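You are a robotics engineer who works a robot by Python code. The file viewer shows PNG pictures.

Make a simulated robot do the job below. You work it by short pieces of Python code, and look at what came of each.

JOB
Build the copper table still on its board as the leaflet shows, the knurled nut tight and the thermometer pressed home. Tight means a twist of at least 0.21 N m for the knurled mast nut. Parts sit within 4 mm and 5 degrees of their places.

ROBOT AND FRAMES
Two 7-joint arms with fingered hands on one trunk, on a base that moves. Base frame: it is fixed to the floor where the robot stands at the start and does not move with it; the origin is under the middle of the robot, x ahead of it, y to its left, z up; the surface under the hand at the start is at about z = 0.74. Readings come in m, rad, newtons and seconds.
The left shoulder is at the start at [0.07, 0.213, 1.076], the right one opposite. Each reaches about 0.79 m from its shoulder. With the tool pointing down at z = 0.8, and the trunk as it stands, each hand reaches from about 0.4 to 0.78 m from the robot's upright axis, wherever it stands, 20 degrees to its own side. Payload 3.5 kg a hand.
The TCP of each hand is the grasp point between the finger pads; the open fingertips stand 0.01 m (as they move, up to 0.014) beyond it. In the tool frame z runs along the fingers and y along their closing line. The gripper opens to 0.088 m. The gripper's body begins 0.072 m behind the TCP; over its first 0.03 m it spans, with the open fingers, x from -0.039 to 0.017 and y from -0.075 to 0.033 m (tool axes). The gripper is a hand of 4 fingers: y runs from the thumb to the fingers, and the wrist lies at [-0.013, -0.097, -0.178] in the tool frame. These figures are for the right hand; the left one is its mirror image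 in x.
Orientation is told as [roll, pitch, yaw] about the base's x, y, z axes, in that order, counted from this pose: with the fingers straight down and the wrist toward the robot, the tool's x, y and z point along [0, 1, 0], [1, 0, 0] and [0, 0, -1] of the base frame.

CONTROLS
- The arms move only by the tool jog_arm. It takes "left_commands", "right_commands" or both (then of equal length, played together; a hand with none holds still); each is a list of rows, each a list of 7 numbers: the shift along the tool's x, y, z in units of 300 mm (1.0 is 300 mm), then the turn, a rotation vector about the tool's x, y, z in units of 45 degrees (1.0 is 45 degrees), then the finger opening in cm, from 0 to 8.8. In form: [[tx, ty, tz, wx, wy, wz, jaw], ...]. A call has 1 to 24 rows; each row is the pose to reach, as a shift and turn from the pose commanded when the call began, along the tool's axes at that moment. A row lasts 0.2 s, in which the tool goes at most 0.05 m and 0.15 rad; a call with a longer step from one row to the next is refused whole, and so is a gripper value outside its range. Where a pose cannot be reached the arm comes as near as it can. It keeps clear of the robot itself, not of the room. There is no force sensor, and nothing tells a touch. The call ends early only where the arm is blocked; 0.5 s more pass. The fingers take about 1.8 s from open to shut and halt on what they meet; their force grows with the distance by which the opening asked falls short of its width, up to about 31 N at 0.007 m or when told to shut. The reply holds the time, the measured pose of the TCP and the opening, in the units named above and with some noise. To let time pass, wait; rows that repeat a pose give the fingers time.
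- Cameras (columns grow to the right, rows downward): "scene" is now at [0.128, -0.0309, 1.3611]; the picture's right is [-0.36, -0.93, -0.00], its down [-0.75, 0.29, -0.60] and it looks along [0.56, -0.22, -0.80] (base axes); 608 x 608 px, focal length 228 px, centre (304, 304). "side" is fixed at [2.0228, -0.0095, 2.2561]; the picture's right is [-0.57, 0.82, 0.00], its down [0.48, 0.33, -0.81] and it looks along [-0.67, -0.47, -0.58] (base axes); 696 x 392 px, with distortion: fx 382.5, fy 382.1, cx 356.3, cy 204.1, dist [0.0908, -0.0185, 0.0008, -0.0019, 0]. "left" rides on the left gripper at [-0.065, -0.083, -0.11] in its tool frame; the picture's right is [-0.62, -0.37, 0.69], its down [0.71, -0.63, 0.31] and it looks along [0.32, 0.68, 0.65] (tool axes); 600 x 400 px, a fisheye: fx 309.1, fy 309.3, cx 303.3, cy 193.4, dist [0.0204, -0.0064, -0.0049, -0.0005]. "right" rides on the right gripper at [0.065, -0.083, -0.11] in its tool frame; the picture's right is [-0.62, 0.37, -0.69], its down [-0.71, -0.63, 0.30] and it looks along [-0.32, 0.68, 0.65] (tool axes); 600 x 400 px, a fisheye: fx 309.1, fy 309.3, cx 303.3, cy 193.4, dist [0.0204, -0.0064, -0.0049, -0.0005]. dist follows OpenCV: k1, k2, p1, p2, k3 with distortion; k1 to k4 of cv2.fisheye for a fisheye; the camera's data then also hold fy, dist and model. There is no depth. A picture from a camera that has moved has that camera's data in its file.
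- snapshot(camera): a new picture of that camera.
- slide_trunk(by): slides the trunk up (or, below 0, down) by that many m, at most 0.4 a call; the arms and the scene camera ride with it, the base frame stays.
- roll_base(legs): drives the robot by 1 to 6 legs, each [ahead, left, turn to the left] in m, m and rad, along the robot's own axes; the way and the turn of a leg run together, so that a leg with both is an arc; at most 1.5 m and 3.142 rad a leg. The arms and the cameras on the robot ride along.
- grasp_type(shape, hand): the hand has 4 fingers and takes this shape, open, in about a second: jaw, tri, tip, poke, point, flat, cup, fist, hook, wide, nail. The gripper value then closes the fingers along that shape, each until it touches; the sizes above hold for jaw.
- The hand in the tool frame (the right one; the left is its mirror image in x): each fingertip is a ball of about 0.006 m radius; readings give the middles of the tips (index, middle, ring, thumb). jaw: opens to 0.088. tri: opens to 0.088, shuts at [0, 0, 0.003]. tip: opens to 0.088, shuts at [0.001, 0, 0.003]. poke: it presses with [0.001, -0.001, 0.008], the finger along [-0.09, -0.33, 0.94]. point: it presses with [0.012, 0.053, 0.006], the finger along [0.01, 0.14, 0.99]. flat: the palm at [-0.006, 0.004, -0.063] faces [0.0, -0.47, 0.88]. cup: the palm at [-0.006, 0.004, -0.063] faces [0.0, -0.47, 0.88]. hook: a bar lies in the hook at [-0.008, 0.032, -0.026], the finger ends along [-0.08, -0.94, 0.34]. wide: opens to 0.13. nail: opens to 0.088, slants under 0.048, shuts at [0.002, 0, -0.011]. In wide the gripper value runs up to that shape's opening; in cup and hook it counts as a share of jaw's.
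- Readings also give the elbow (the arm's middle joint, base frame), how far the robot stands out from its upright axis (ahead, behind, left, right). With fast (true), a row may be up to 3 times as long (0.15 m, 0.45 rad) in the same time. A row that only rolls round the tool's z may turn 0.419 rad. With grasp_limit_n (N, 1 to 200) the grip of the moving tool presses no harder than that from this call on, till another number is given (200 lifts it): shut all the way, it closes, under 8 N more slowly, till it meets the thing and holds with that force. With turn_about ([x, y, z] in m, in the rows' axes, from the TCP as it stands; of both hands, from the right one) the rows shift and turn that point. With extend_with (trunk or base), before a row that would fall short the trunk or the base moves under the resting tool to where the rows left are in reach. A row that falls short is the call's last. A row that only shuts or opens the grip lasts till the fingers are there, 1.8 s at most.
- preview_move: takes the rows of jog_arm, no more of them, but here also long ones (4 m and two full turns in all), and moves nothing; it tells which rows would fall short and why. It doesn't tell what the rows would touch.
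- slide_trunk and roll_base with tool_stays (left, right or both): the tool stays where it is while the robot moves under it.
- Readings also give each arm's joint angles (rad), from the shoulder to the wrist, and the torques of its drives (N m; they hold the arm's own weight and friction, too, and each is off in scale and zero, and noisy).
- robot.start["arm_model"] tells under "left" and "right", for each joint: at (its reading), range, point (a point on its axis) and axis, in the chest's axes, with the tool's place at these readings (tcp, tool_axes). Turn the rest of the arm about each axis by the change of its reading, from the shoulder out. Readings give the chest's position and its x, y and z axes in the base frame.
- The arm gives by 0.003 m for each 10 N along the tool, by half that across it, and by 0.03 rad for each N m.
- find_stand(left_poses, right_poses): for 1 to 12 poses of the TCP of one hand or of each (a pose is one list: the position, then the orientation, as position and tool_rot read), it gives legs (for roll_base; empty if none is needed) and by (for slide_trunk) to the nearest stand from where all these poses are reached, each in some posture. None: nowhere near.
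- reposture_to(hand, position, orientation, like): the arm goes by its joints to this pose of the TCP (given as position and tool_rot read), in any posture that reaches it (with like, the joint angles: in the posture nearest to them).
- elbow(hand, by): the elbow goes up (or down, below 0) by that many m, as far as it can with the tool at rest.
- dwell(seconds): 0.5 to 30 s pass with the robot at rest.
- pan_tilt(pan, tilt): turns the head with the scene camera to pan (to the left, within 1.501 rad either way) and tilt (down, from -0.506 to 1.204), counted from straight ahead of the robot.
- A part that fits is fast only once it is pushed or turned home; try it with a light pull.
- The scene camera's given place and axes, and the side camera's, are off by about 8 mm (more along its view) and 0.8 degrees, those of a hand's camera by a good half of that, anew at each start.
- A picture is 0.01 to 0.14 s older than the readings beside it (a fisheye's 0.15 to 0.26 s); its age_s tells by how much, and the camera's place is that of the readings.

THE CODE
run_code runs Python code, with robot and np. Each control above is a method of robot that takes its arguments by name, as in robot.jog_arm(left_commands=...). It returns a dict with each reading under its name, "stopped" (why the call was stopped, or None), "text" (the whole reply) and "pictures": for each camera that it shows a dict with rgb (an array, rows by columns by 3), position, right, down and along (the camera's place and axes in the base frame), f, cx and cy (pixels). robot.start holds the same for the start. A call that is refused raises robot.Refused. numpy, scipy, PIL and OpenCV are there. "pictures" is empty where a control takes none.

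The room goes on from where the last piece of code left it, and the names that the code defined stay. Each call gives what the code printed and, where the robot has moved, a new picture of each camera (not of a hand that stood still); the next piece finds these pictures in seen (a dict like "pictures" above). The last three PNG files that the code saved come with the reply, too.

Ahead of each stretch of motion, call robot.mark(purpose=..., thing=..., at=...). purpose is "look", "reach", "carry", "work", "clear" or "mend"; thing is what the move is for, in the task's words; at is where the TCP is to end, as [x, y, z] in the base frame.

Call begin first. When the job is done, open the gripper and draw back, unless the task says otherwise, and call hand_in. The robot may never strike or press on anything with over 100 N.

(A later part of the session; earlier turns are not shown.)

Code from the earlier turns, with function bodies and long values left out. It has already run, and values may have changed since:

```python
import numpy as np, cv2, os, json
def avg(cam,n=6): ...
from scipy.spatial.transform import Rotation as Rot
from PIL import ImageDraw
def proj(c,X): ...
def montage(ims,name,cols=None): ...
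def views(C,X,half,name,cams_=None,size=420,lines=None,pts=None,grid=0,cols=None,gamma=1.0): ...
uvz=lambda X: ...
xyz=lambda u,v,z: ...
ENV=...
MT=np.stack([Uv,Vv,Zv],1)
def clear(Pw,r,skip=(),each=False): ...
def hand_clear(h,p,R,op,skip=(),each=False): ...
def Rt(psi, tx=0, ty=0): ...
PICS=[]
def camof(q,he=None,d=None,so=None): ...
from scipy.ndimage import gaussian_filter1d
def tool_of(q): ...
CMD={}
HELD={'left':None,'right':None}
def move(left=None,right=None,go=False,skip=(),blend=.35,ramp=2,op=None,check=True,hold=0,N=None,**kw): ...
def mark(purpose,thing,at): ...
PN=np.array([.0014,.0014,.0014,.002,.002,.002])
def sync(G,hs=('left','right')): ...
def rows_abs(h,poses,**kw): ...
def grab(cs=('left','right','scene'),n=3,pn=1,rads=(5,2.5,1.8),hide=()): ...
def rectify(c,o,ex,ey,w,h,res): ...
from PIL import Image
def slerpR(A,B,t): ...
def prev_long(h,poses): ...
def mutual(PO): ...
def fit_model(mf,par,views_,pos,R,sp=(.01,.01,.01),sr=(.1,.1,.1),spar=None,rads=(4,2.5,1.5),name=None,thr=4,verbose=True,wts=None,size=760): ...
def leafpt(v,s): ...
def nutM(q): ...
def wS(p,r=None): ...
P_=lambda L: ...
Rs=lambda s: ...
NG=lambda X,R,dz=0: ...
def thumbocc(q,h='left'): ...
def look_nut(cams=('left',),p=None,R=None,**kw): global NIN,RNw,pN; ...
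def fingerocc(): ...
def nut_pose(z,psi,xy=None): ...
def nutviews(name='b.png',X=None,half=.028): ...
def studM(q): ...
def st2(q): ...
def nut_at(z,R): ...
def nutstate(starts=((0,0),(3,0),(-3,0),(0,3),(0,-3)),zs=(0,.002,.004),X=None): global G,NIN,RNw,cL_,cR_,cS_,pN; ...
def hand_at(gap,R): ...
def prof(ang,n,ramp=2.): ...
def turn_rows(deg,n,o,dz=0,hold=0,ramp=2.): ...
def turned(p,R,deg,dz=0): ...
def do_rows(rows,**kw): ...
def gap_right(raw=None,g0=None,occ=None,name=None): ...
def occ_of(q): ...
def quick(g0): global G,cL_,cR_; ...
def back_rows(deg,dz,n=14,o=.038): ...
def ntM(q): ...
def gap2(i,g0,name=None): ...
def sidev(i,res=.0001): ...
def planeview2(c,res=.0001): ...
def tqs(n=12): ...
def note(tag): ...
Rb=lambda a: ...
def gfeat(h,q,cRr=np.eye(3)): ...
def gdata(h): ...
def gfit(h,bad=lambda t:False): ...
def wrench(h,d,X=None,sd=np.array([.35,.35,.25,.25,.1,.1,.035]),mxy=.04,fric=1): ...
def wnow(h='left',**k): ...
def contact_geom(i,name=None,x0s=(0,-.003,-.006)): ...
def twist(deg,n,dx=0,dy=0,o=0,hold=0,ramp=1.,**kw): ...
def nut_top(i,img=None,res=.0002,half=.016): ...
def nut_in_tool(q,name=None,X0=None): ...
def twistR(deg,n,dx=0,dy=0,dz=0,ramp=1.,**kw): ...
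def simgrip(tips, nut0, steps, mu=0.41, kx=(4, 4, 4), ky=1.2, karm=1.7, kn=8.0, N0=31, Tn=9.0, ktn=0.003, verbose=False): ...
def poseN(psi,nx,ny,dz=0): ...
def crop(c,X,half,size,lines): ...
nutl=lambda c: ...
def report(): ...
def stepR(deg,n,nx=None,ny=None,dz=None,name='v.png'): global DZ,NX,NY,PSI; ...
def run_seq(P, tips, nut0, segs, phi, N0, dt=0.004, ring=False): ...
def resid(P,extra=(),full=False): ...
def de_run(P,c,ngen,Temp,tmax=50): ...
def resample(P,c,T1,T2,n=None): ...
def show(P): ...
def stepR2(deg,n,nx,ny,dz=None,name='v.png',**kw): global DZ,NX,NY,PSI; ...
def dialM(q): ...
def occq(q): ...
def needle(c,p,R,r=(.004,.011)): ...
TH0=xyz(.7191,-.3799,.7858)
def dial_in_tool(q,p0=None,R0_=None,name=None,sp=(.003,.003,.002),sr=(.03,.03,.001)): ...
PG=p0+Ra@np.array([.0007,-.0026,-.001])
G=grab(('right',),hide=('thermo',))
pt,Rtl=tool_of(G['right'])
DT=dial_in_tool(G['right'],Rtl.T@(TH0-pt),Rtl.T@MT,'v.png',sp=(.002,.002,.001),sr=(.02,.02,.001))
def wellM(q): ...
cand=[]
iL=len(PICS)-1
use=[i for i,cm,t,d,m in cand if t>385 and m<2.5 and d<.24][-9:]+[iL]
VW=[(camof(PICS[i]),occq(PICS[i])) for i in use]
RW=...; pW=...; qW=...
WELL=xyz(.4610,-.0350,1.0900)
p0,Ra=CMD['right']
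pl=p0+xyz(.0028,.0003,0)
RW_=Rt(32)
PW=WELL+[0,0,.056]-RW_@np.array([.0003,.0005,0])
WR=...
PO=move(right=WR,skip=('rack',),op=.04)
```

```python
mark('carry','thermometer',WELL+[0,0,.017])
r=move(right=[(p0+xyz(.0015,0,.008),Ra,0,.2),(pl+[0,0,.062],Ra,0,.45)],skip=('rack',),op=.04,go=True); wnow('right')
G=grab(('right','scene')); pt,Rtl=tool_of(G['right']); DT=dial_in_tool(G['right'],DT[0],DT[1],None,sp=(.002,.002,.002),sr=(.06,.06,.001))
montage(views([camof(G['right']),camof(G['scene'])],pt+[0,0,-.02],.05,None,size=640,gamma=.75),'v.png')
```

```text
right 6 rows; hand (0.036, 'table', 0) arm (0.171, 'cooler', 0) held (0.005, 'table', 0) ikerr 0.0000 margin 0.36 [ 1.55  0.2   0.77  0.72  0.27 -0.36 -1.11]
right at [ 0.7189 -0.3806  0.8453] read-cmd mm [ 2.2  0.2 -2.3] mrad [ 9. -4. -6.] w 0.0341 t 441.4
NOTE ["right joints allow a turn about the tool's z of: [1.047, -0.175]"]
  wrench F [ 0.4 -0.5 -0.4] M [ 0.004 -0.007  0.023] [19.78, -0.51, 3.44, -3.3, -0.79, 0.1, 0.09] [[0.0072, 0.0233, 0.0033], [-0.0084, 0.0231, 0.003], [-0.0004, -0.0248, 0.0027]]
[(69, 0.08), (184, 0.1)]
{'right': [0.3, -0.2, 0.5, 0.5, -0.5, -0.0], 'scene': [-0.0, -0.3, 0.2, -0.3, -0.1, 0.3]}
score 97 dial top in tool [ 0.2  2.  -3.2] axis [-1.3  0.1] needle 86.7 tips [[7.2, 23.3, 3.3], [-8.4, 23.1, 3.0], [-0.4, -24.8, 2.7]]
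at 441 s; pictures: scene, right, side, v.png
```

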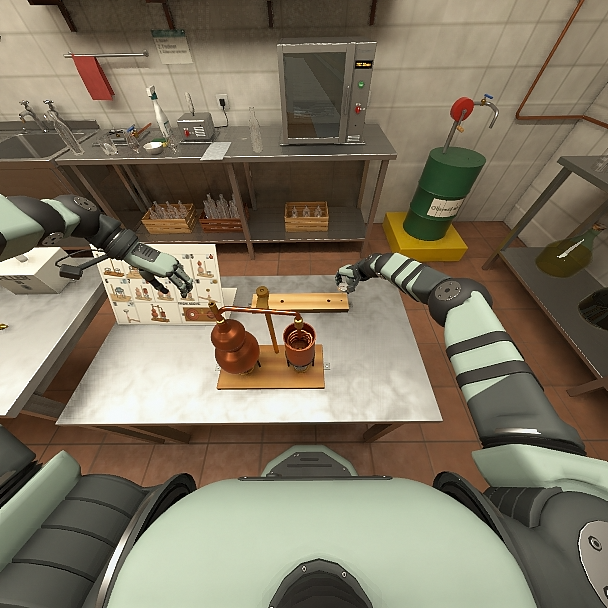

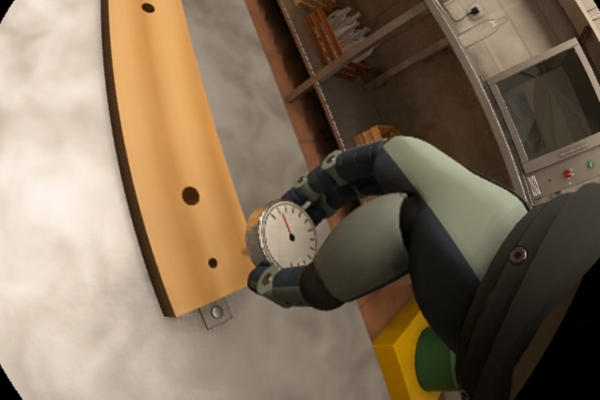

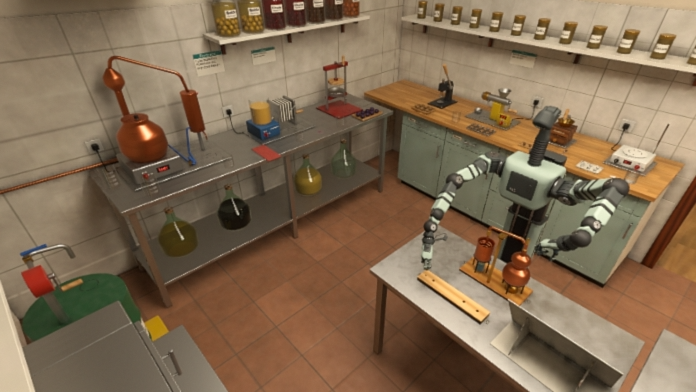

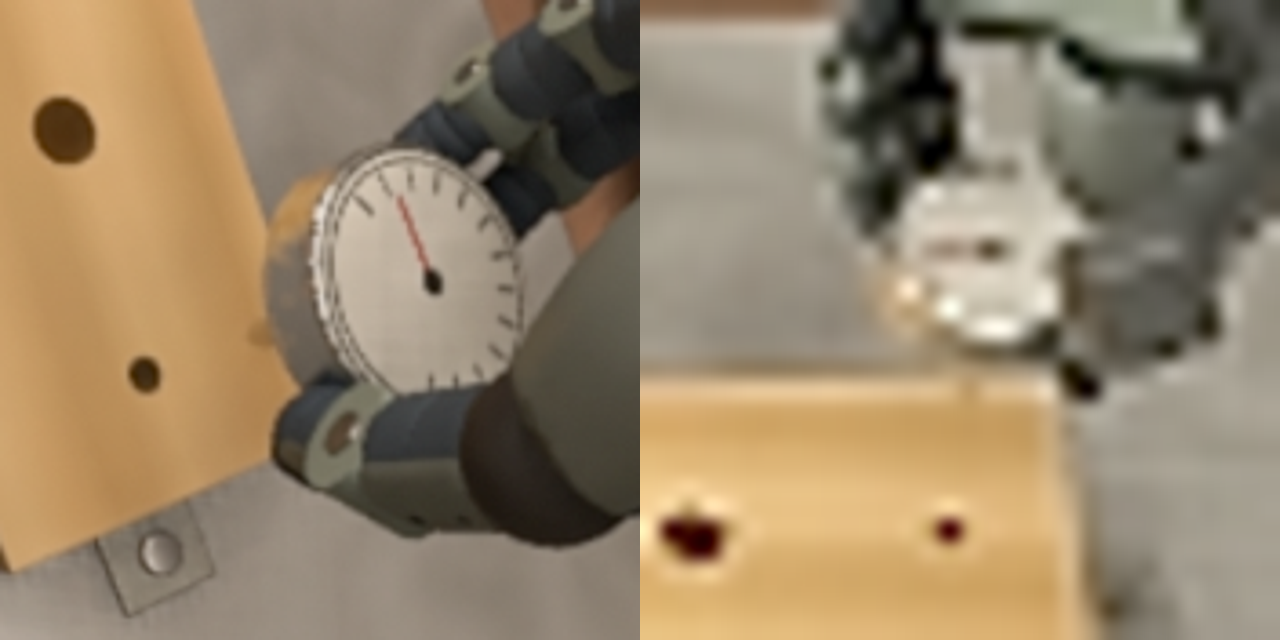

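```python
sync(G,('right',))
PW=WELL+[0,0,.054]-RW_@np.array([.0003,.001,0])
WR=[(xyz(.68,-.335,.96),RW_,0,.9),(xyz(.575,-.19,1.135),RW_,0,.9),(xyz(.485,-.065,1.163),RW_,0,.75),(PW,RW_,0,.35)]
r=move(right=WR,skip=('rack',),op=.04,go=True,hold=2); wnow('right')
G=grab(); sync(G); DT=dial_in_tool(G['right'],DT[0],DT[1],None,sp=(.002,.002,.002),sr=(.06,.06,.001))
montage(views([camof(G[k]) for k in('right','left','scene')],WELL+[0,0,.025],.05,None,size=500,gamma=.7),'v.png')
```

```text
sync right [ 1.4  0.1 -2. ] [ 8. -4. -5.]
right 21 rows; hand (0.051, 'pipe', 18) arm (0.183, 'pipe', 6) held (0.014, 'pipe', 18) ikerr 0.0000 margin 0.10 [ 2.42 -0.3   1.32  1.35  0.96 -0.29 -0.27]
right at [ 0.4603 -0.0358  1.144 ] read-cmd mm [-2.4 -0.1 -1.1] mrad [-4.  3.  1.] w 0.0344 t 446.2
NOTE ["right joints allow a turn about the tool's z of: [0.0, -1.396]"]
  wrench F [ 0.   0.  -0.2] M [ 0.004  0.004 -0.03 ] [12.45, 6.82, 4.49, -3.52, -0.53, 0.32, 0.05] [[0.0068, 0.0237, 0.0042], [-0.0084, 0.0231, 0.003], [-0.0004, -0.0248, 0.0027]]
[(128, 0.08), (125, 0.1), (131, 0.1)]
{'left': [-0.2, 0.6, -0.8, -0.1, 1.0, 0.4], 'right': [-0.6, 0.6, -0.7, 0.4, -0.8, -0.5], 'scene': [-0.1, -0.2, 0.2, -0.0, -0.1, 0.2]}
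sync left [0.1 0.2 0.1] [ 0. -0.  0.]
sync right [-2.   1.  -0.1] [-4.  5.  3.]
score 98 dial top in tool [ 0.3  1.9 -4. ] axis [-3.8 -0.5] needle 85.9 tips [[6.8, 23.7, 4.2], [-8.4, 23.1, 3.0], [-0.4, -24.8, 2.7]]
at 446 s; pictures: scene, right, side, v.png
```

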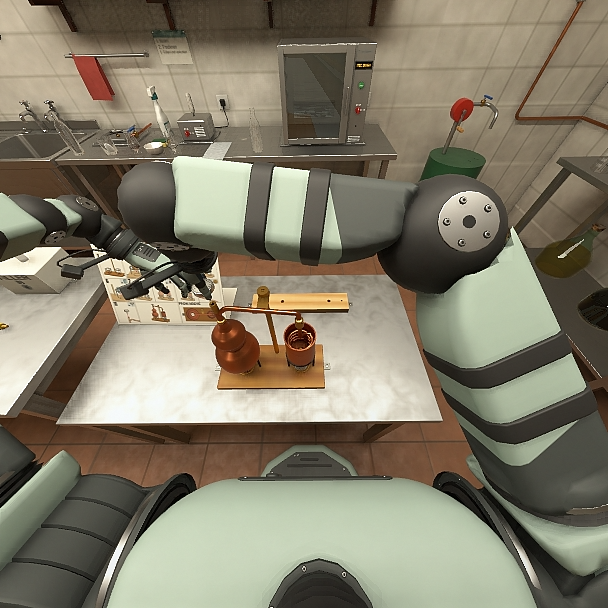

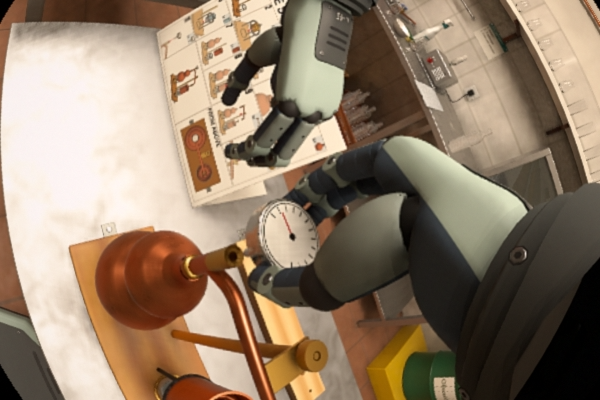

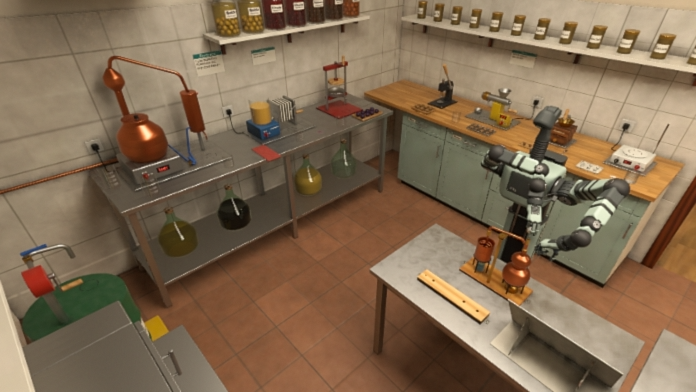

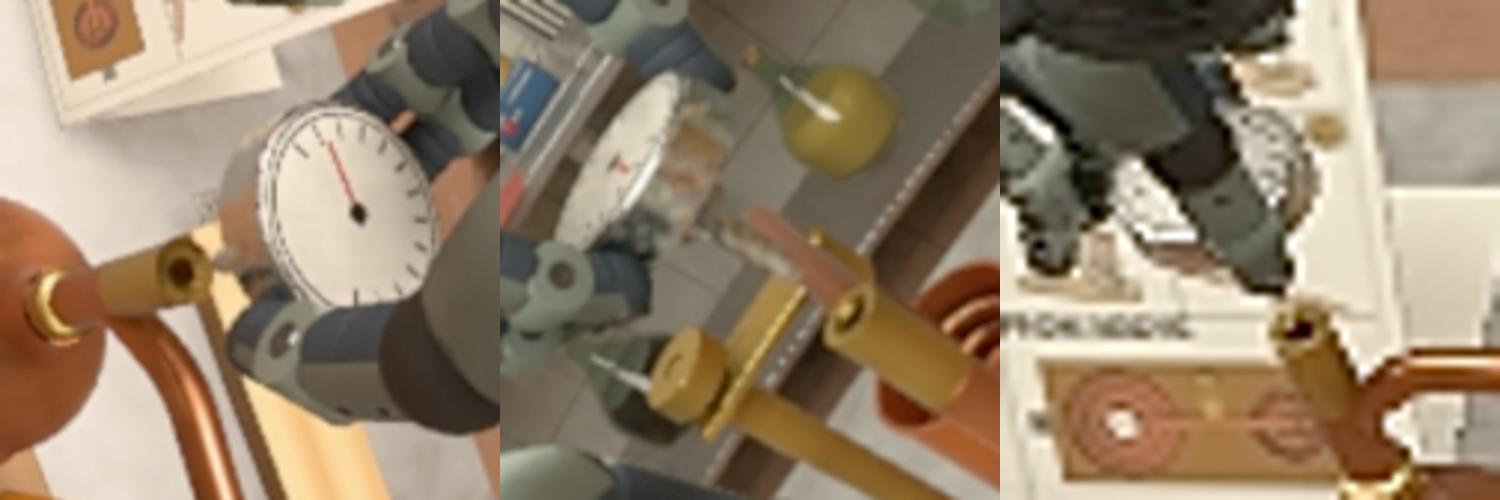

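```python
cl=camof(G['left']); cr=camof(G['right']); cl['rgb']=avg('left',10)['rgb']; cr['rgb']=avg('right',8)['rgb']; cb=camof(PICS[iL])
def upview(c,X,w,h0,h1,res=.0001):
    d=X-c['position']; d[2]=0; d/=np.linalg.norm(d); ex=np.cross(d,[0,0,1.]); return rectify(c,X-ex*w+[0,0,h1],ex,np.array([0,0,-1.]),2*w,h1-h0,res),ex
def gridz(im,w,h0,h1,res=.0001,gamma=.7):
    im=Image.fromarray(((np.array(im)/255.)**gamma*255).astype(np.uint8)); d=ImageDraw.Draw(im,'RGBA')
    for x in np.arange(-np.floor(w/.005)*.005,w,.005): d.line([(x+w)/res,0,(x+w)/res,im.height],fill=(0,255,255,110 if abs(x)<1e-6 else 35)); d.text(((x+w)/res+2,0),'%d'%round(x*1000),fill=(0,255,0))
    for z in np.arange(np.ceil(h0/.005)*.005,h1,.005): d.line([0,(h1-z)/res,im.width,(h1-z)/res],fill=(0,255,255,35)); d.text((0,(h1-z)/res),'%d'%round(z*1000),fill=(0,255,0))
    return im
a,exl=upview(cl,WELL,.025,-.012,.068); b,_=upview(cb,WELL,.025,-.012,.068); r_,exr=upview(cr,WELL,.025,-.012,.068)
df=np.abs(np.array(a).astype(float)-np.array(b)*np.median(np.array(a)/(np.array(b)+.5))); df=Image.fromarray(np.clip(df*4,0,255).astype(np.uint8))
montage([gridz(x,.025,-.012,.068) for x in(a,df,r_)],'v.png'); print(uvz(exl),uvz(exr),uvz(cl['position']),uvz(cr['position']))
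```

```text
[-0.99848756 -0.05497804  0.        ] [-0.06376429 -0.99796499  0.        ] [0.45051682 0.155391   1.18856331] [ 0.35162173 -0.02801135  1.26172396]
at 446 s; pictures: v.png
```

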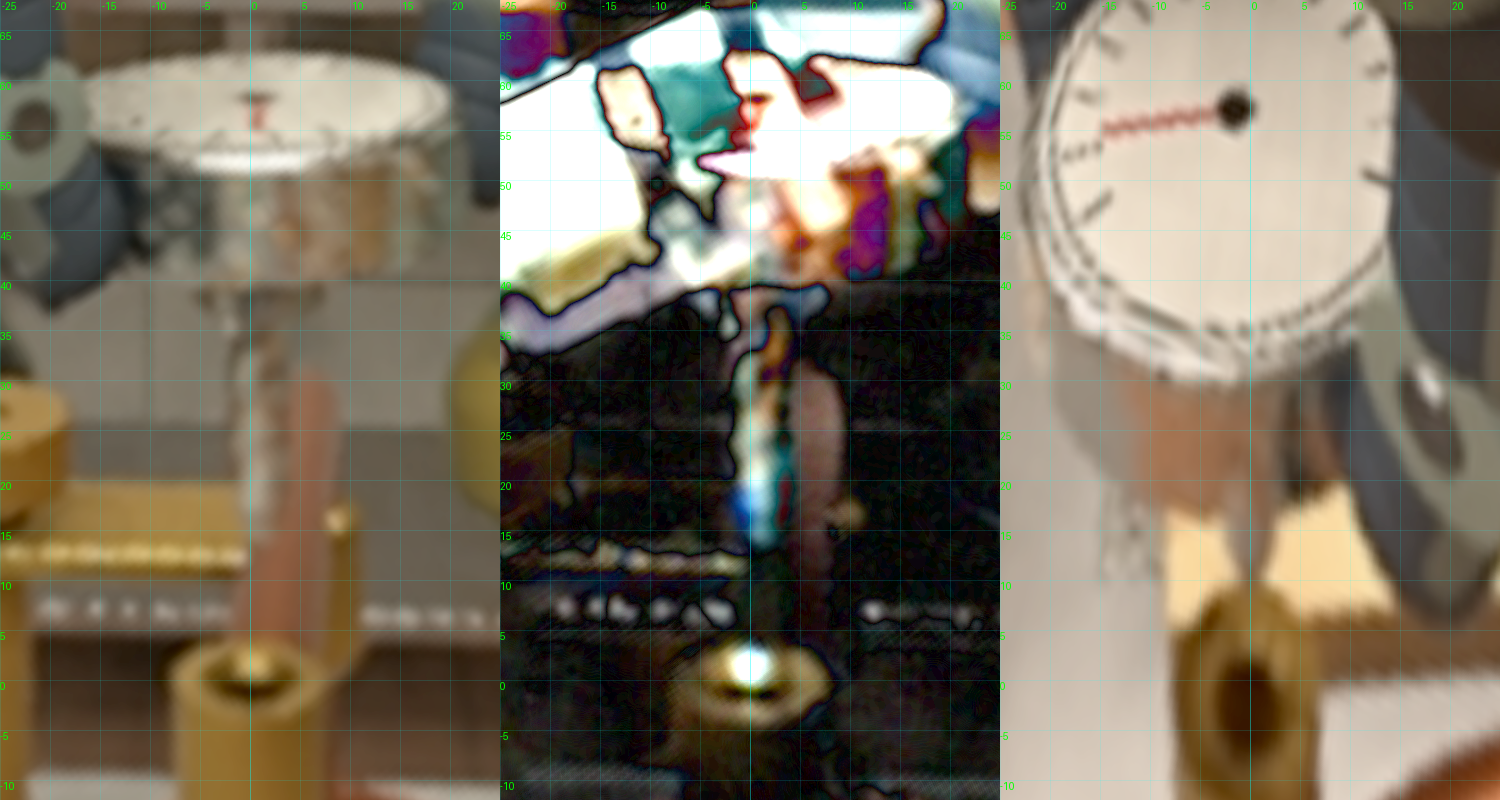

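```python
p0,Ra=CMD['right']; TIP=WELL+xyz(-.0012,-.0003,.0135)
dR=Rot.from_rotvec(MT@np.radians([1.7,-.5,0])).as_matrix(); RI=dR@Ra; PI0=WELL+[0,0,.0135]+dR@(p0-TIP)
poses=[((p0+PI0)/2+[0,0,-.0015],slerpR(Ra,RI,.5),0),(PI0+[0,0,-.005],RI,0),(PI0+[0,0,-.009],RI,0),(PI0+[0,0,-.013],RI,0),(PI0+[0,0,-.017],RI,0),(PI0+[0,0,-.021],RI,0),(PI0+[0,0,-.023],RI,0)]
print(prev_long('right',[(p,R) for p,R,o in poses]+[(PI0+[0,0,-.045],RI)]))
mark('carry','thermometer',PI0+[0,0,-.0375])
r=rows_abs('right',poses+[poses[-1]]); wnow('right')
def look_th(name='v.png',h1=.068):
    global G,cl,cr
    G=grab(('left','right')); cl=camof(G['left']); cr=camof(G['right']); cl['rgb']=avg('left',8)['rgb']
    a,_=upview(cl,WELL,.025,-.012,h1); r_,_=upview(cr,WELL,.025,-.012,h1); montage([gridz(x,.025,-.012,h1) for x in(a,r_)],name)
look_th(); DT=dial_in_tool(G['right'],DT[0],DT[1],None,sp=(.002,.002,.002),sr=(.06,.06,.001))
```

```text
every row is in reach
right at [ 0.4591 -0.0357  1.1208] read-cmd [ 0.1 -0.8  1.2] [ 2.  0. -2.] w 0.035 tq [11.63, 5.35, 4.9, -2.98, -0.33, 0.23, 0.06] t 448.1
  wrench F [ 0.2 -0.3  1.5] M [-0.001 -0.003  0.002] [11.63, 5.35, 4.9, -2.98, -0.33, 0.23, 0.06] [[0.0079, 0.0238, 0.0042], [-0.0084, 0.0231, 0.003], [-0.0021, -0.025, 0.0017]]
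[(125, 0.07), (111, 0.1)]
{'left': [-0.2, 0.6, -0.7, 0.0, 1.0, 0.4], 'right': [0.6, 0.2, -1.0, 0.5, -0.5, -1.3]}
score 110 dial top in tool [-0.4  1.8 -4.1] axis [-2.   0.1] needle 87.6 tips [[7.9, 23.8, 4.2], [-8.4, 23.1, 3.0], [-2.1, -25.0, 1.7]]
at 448 s; pictures: scene, right, side, v.png
```

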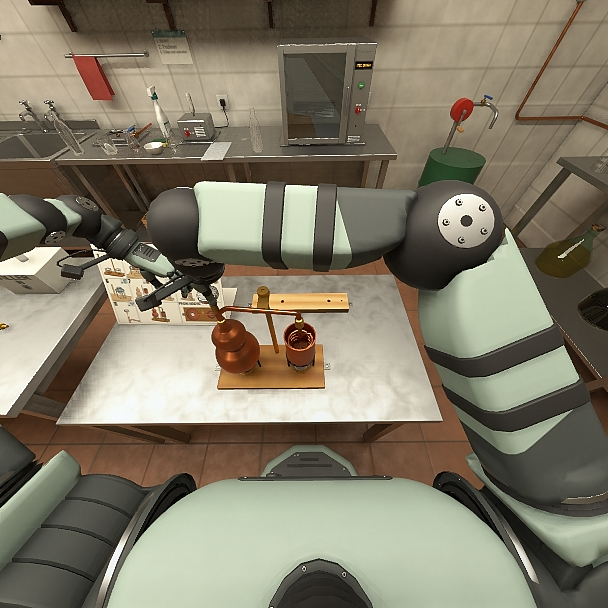

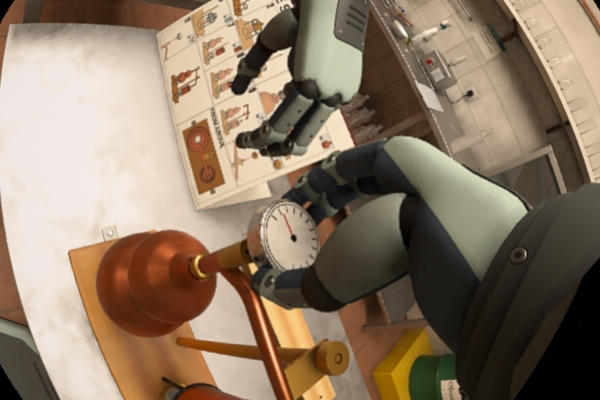

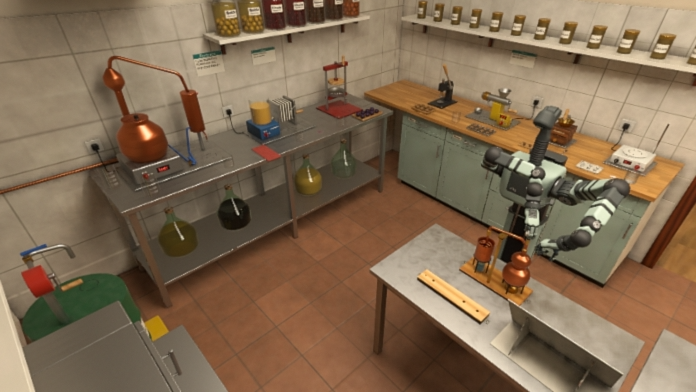

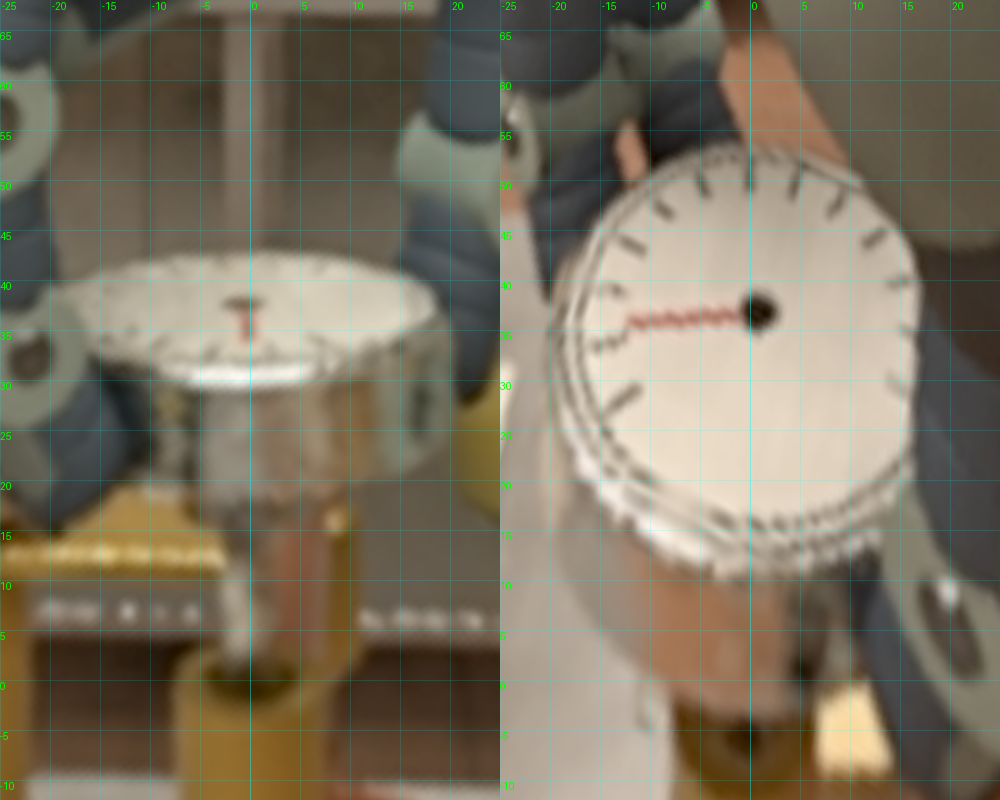

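```python
p0,Ra=CMD['right']; sh=xyz(-.0005,.001,0)
poses=[(p0+sh*min(1,(k+1)/2)+[0,0,-d],Ra,0) for k,d in enumerate((.003,.007,.011,.0145,.0175,.02,.02))]
mark('work','thermometer',poses[-1][0])
r=rows_abs('right',poses); wnow('right'); look_th(h1=.05); DT=dial_in_tool(G['right'],DT[0],DT[1],None,sp=(.002,.002,.002),sr=(.06,.06,.001))
```

```text
right at [ 0.4586 -0.0347  1.1008] read-cmd [ 0.3 -0.8  2.7] [ 2. -2. -1.] w 0.0342 tq [9.57, 4.25, 4.02, -1.53, -0.33, -0.19, 0.09] t 449.6
  wrench F [ 1.2 -0.   6.9] M [-0.008  0.007  0.031] [9.57, 4.25, 4.02, -1.53, -0.33, -0.19, 0.09] [[0.0071, 0.0227, 0.0031], [-0.0074, 0.0224, 0.0028], [0.0, -0.0244, 0.0021]]
[(119, 0.09), (104, 0.12)]
{'left': [0.1, 0.2, -0.9, -0.1, 0.9, 0.5], 'right': [0.2, -0.4, -0.4, 0.2, -0.7, -0.6]}
score 107 dial top in tool [ 0.9  1.3 -6. ] axis [-4.7 -0.8] needle 86.7 tips [[7.1, 22.7, 3.1], [-7.4, 22.4, 2.8], [0.0, -24.4, 2.1]]
at 450 s; pictures: scene, right, side, v.png
```

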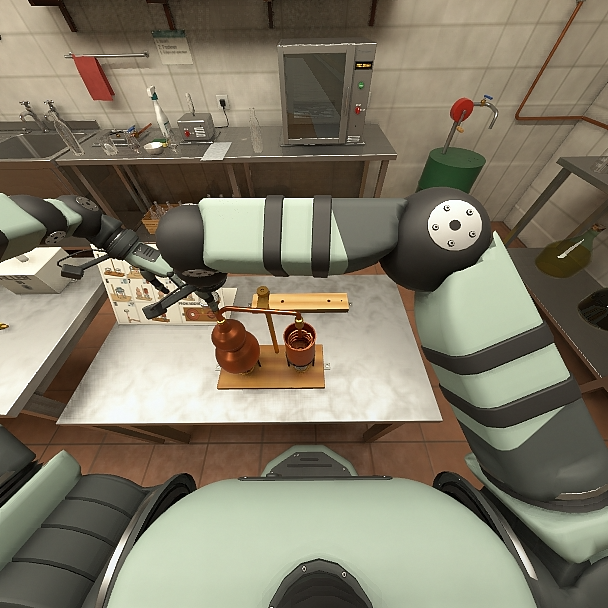

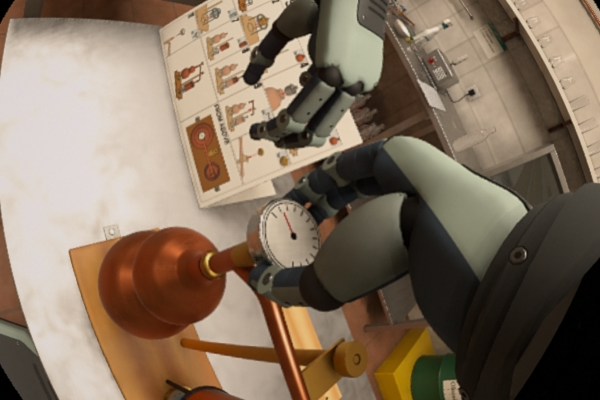

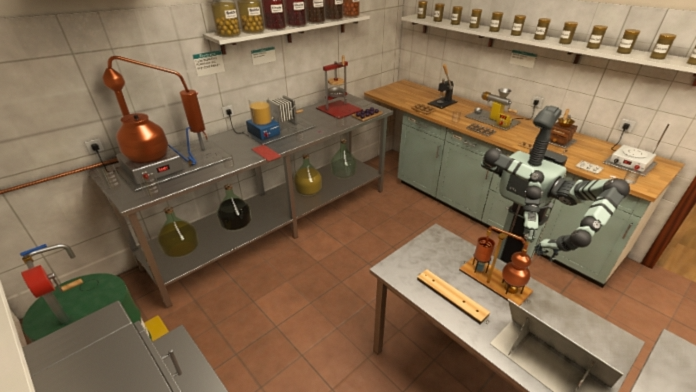

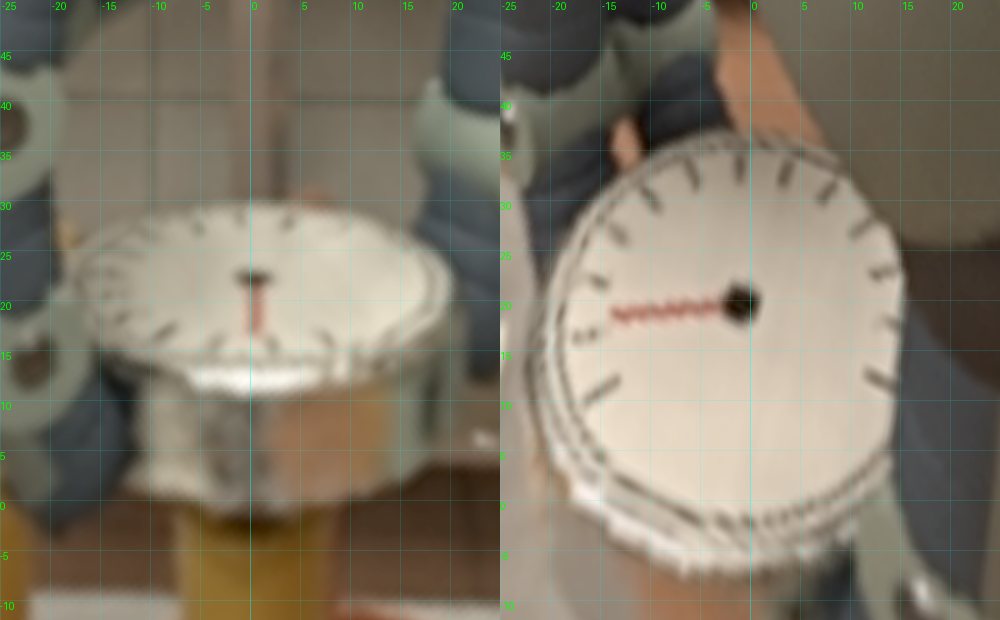

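```python
p0,Ra=CMD['right']; ZD=1.1112
PP=np.r_[(p0+Ra@np.array([.0004,0,0]))[:2],ZD+.016]
mark('reach','thermometer',PP)
poses=[(p0+[0,0,.002],Ra,.05),(p0+[0,0,.004],Ra,.05),(p0+[0,0,.014],Ra,.05),(PP+[0,0,-.001],Ra,.048),(PP+[0,0,.002],Ra,.03),(PP+[0,0,.002],Ra,.018),(PP+[0,0,.001],Ra,.006),(PP,Ra,0),(PP,Ra,0),(PP,Ra,0)]
r=rows_abs('right',poses); HELD['right']=None; wnow('right'); look_th(h1=.05)
def hubz(c):
    im,ex=upview(c,WELL,.012,-.006,.03,res=.00005); return np.array(im).astype(float)
H0=hubz(cl)
```

```text
right at [ 0.4584 -0.0343  1.1272] read-cmd [ 1.  -0.2  0.1] [-2.  1. -2.] w 0.0 tq [11.97, 6.24, 4.84, -3.24, -0.39, 0.36, 0.06] t 453.7
  wrench F [-0.   0.1  0.6] M [ 0.001  0.003 -0.015] [11.97, 6.24, 4.84, -3.24, -0.39, 0.36, 0.06] [[0.0079, 0.0016, 0.0033], [-0.0086, 0.0012, 0.0018], [-0.0017, 0.0005, 0.0011]]
[(128, 0.08), (121, 0.12)]
{'left': [-0.1, 0.4, -0.7, -0.1, 1.0, 0.5], 'right': [-0.3, 0.9, -0.6, -0.4, -0.8, -0.0]}
at 454 s; pictures: scene, right, side, v.png
```

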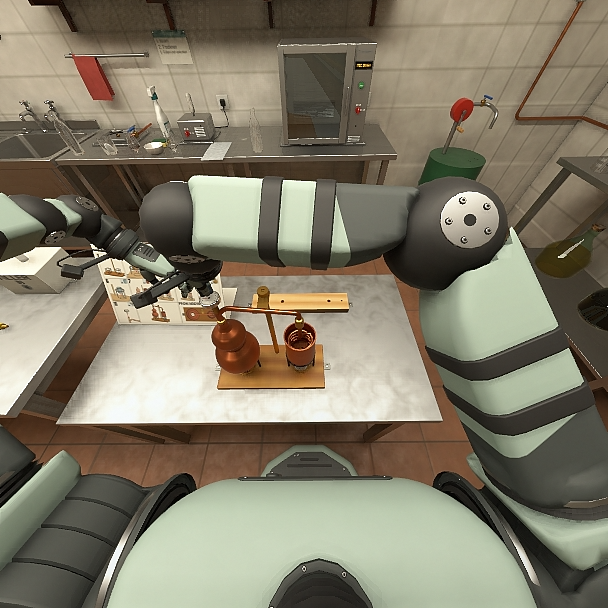

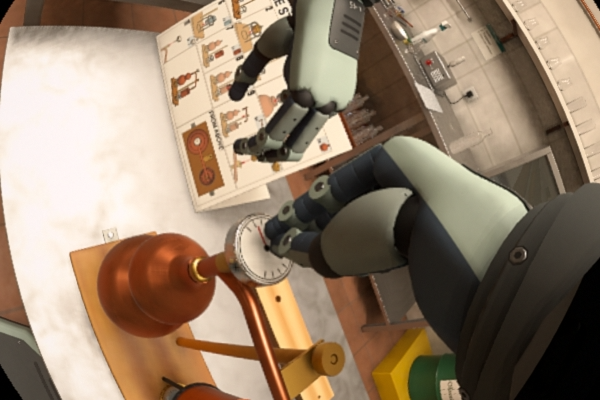

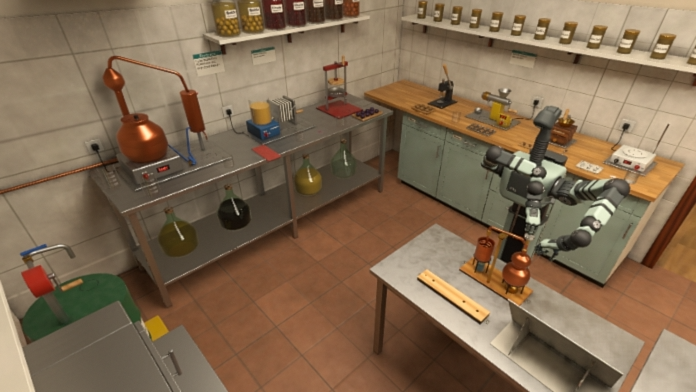

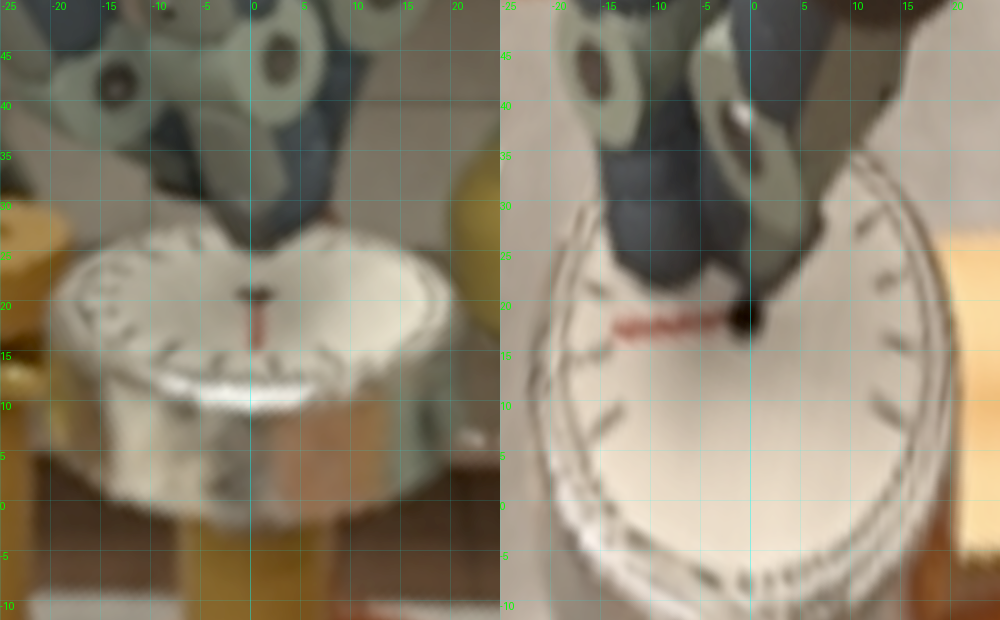

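```python
p0,Ra=CMD['right']
poses=[(p0+[0,0,-d],Ra,0) for d in(.003,.0065,.010,.013,.0155,.017,.017)]
mark('work','thermometer',poses[-1][0])
r=rows_abs('right',poses); wnow('right'); look_th(h1=.05); H1=hubz(cl)
```

```text
right at [ 0.4584 -0.0343  1.1102] read-cmd [1.3 0.3 9.3] [ 6. -7. -1.] w 0.0 tq [5.73, 1.89, 0.64, -0.3, 0.89, -1.01, -0.1] t 455.6
  wrench F [-1.   0.3 18.2] M [-0.002  0.003 -0.029] [5.73, 1.89, 0.64, -0.3, 0.89, -1.01, -0.1] [[0.0077, 0.0007, 0.0027], [-0.0072, 0.0008, 0.0009], [0.0005, -0.0007, 0.0022]]
[(129, 0.06), (117, 0.1)]
{'left': [-0.6, 0.9, -0.8, 0.4, 0.6, -0.1], 'right': [-1.0, 0.2, -1.4, 0.1, -0.5, -0.5]}
at 456 s; pictures: scene, right, side, v.png
```

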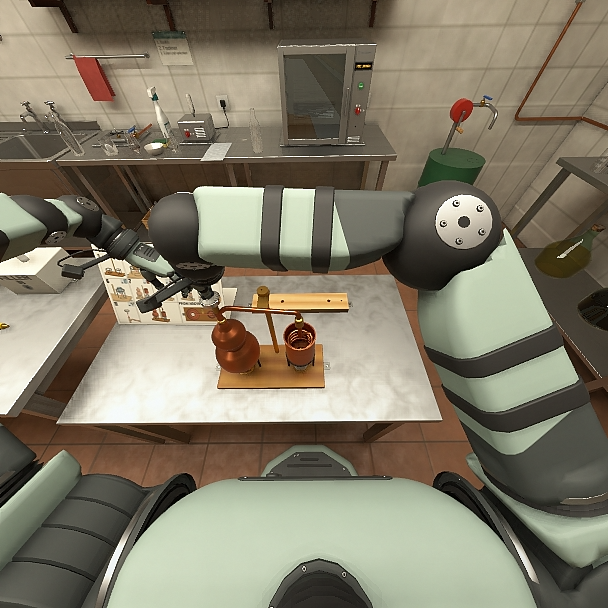

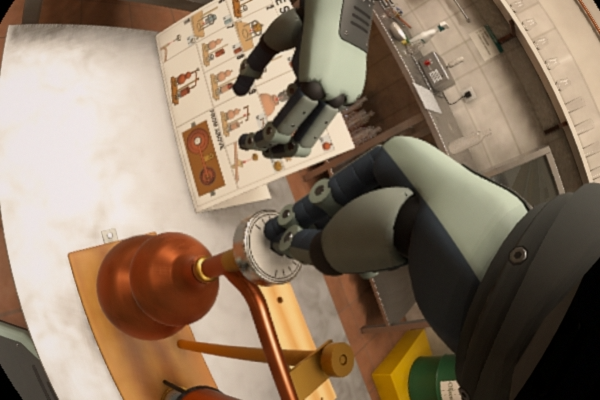

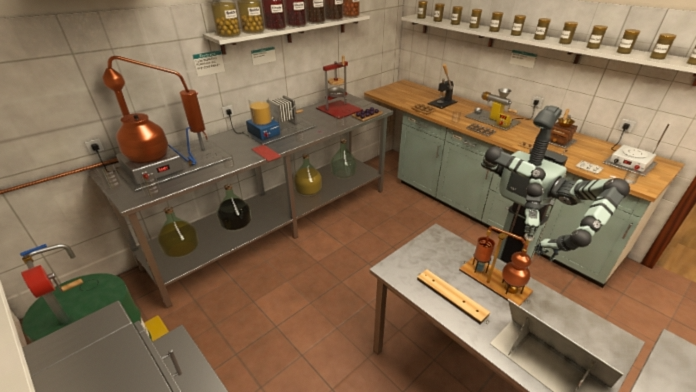

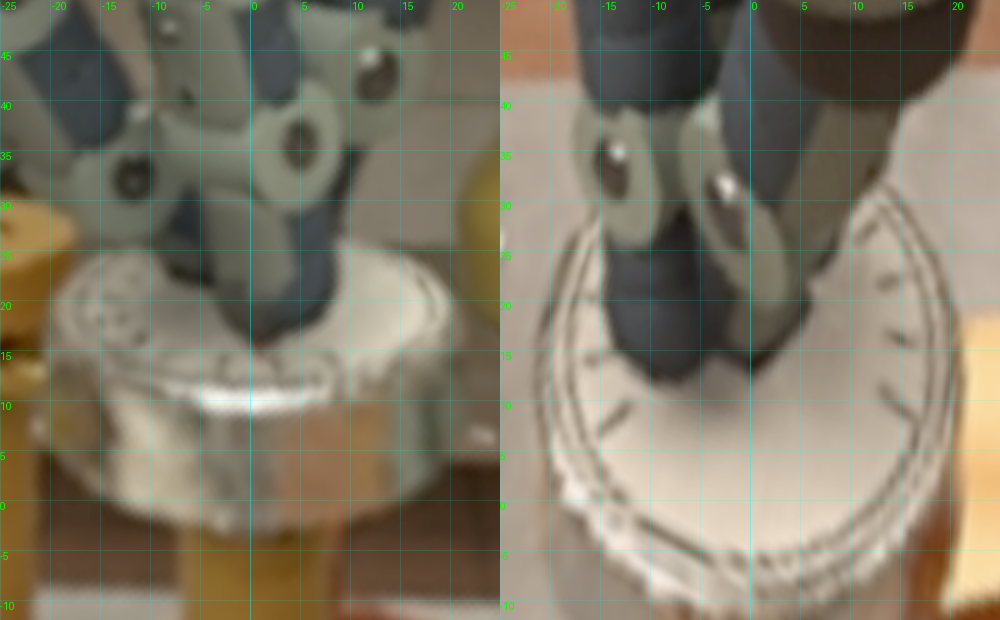

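```python
p0,Ra=CMD['right']
poses=[(p0+[0,0,-d],Ra,0) for d in(.003,.006,.0075,.0075)]
mark('work','thermometer',poses[-1][0])
r=rows_abs('right',poses); wnow('right'); look_th(h1=.05); H2=hubz(cl)
def prof_z(H): return H[:,180:300].mean((1,2))
z=.03-np.arange(H0.shape[0])*.00005
for H in(H0,H1,H2):
    s=prof_z(H); k=np.nonzero((z<.0135)&(z>.007))[0]; g=np.gradient(gaussian_filter1d(s,4))[k]; print('bezel lower edge',round(z[k[g.argmin()]]*1000,2))
```

```text
right at [ 0.4584 -0.0343  1.1027] read-cmd [ 0.6 -0.3 16.2] [ 12. -13.  -2.] w 0.0 tq [0.54, -0.46, -3.02, 1.86, 1.75, -1.68, -0.17] t 456.9
  wrench F [-1.7  2.7 32.3] M [-0.01   0.009 -0.005] [0.54, -0.46, -3.02, 1.86, 1.75, -1.68, -0.17] [[0.0069, 0.0021, 0.0045], [-0.008, 0.0013, 0.0018], [0.0002, 0.0, 0.0018]]
[(130, 0.08), (114, 0.1)]
{'left': [-0.4, 0.8, -0.6, 0.5, 1.6, -0.0], 'right': [-0.3, -0.1, -0.9, 0.4, -0.9, 0.5]}
bezel lower edge 9.2
bezel lower edge 8.9
bezel lower edge 8.1
at 457 s; pictures: scene, side, v.png
```

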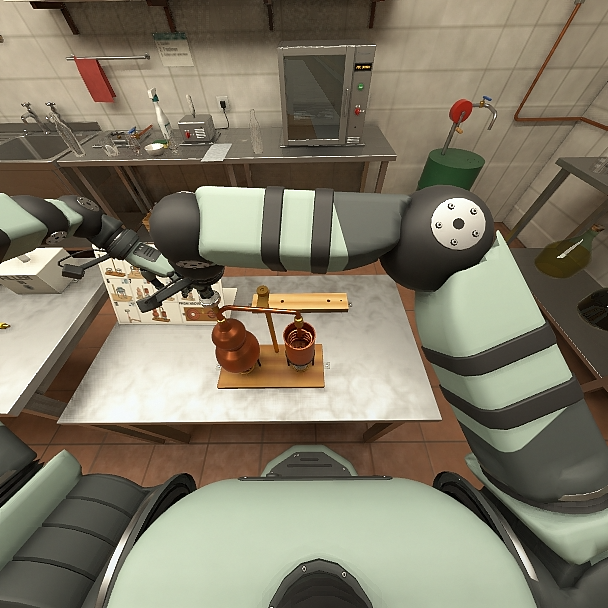

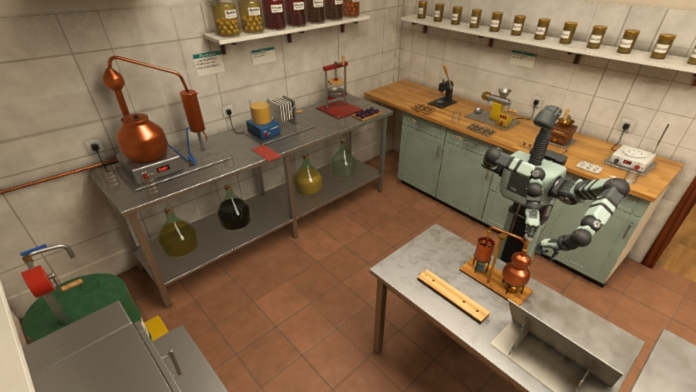

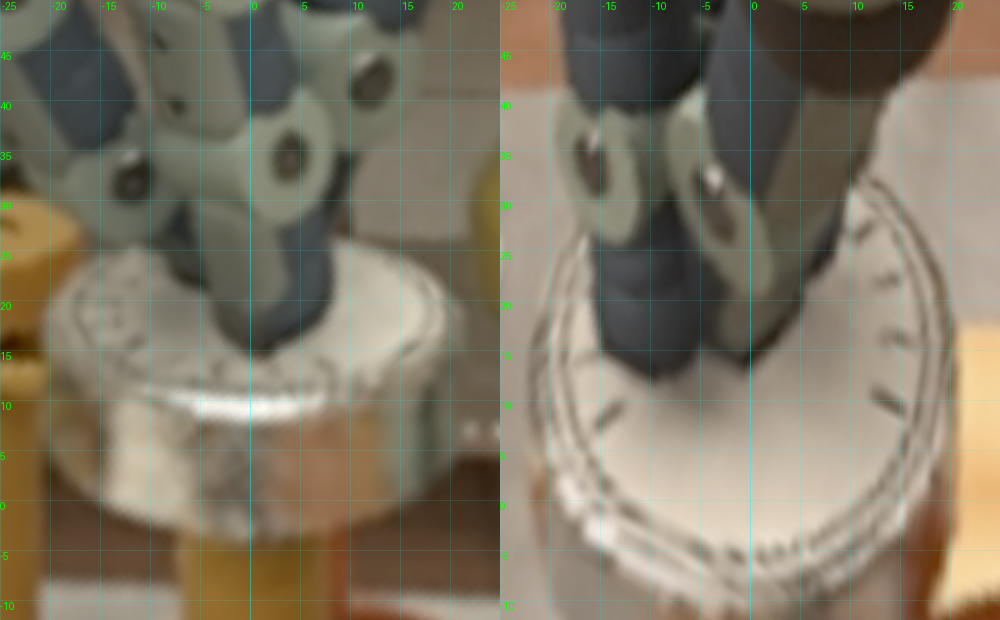

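```python
p0,Ra=CMD['right']; PT=np.r_[p0[:2],1.1097-.0038]-Ra@np.array([0,-.0003,0])
poses=[(p0+[0,0,.008],Ra,0),(p0+[0,0,.018],Ra,0),(PP+[0,0,-.001],Ra,.004),(PP,Ra,.02),(PP,Ra,.035),(PP,Ra,.05),(PP+[0,0,-.001],Ra,.053),(PP+[0,0,-.005],Ra,.053),((PP+PT)/2+[0,0,-.002],Ra,.053),(PT+[0,0,.004],Ra,.053),(PT,Ra,.052),(PT,Ra,.052)]
print(hand_clear('right',PT,Ra,.053))
mark('reach','thermometer',PT)
r=rows_abs('right',poses); wnow('right'); look_th(h1=.05); H3=hubz(cl)
s=prof_z(H3); k=np.nonzero((z<.0135)&(z>.007))[0]; g=np.gradient(gaussian_filter1d(s,4))[k]; print('bezel lower edge',round(z[k[g.argmin()]]*1000,2))
DT=dial_in_tool(G['right'],np.array([0,.001,-.004]),DT[1],None,sp=(.002,.002,.002),sr=(.03,.03,.001))
```

```text
(np.float64(0.025145616732212703), 'pipe')
right at [ 0.4587 -0.0342  1.1059] read-cmd [0.4 0.  0.1] [-3. -2.  1.] w 0.0528 tq [11.57, 5.48, 4.86, -2.94, -0.43, 0.44, 0.12] t 461.3
  wrench F [0.4 1.  2. ] M [-0.005 -0.002  0.046] [11.57, 5.48, 4.86, -2.94, -0.43, 0.44, 0.12] [[0.007, 0.0319, 0.0046], [-0.0066, 0.0319, 0.0024], [0.0, -0.0332, 0.0021]]
[(123, 0.09), (103, 0.09)]
{'left': [-1.3, 0.6, 0.1, 0.4, 1.1, 0.1], 'right': [0.6, 0.2, -1.3, -0.1, -1.1, -1.1]}
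bezel lower edge 9.1
score 103 dial top in tool [-1.1  0.5 -2.2] axis [-2.5 -0. ] needle 87.5 tips [[7.0, 31.9, 4.6], [-6.6, 31.9, 2.4], [0.0, -33.2, 2.1]]
at 461 s; pictures: scene, right, side, v.png
```

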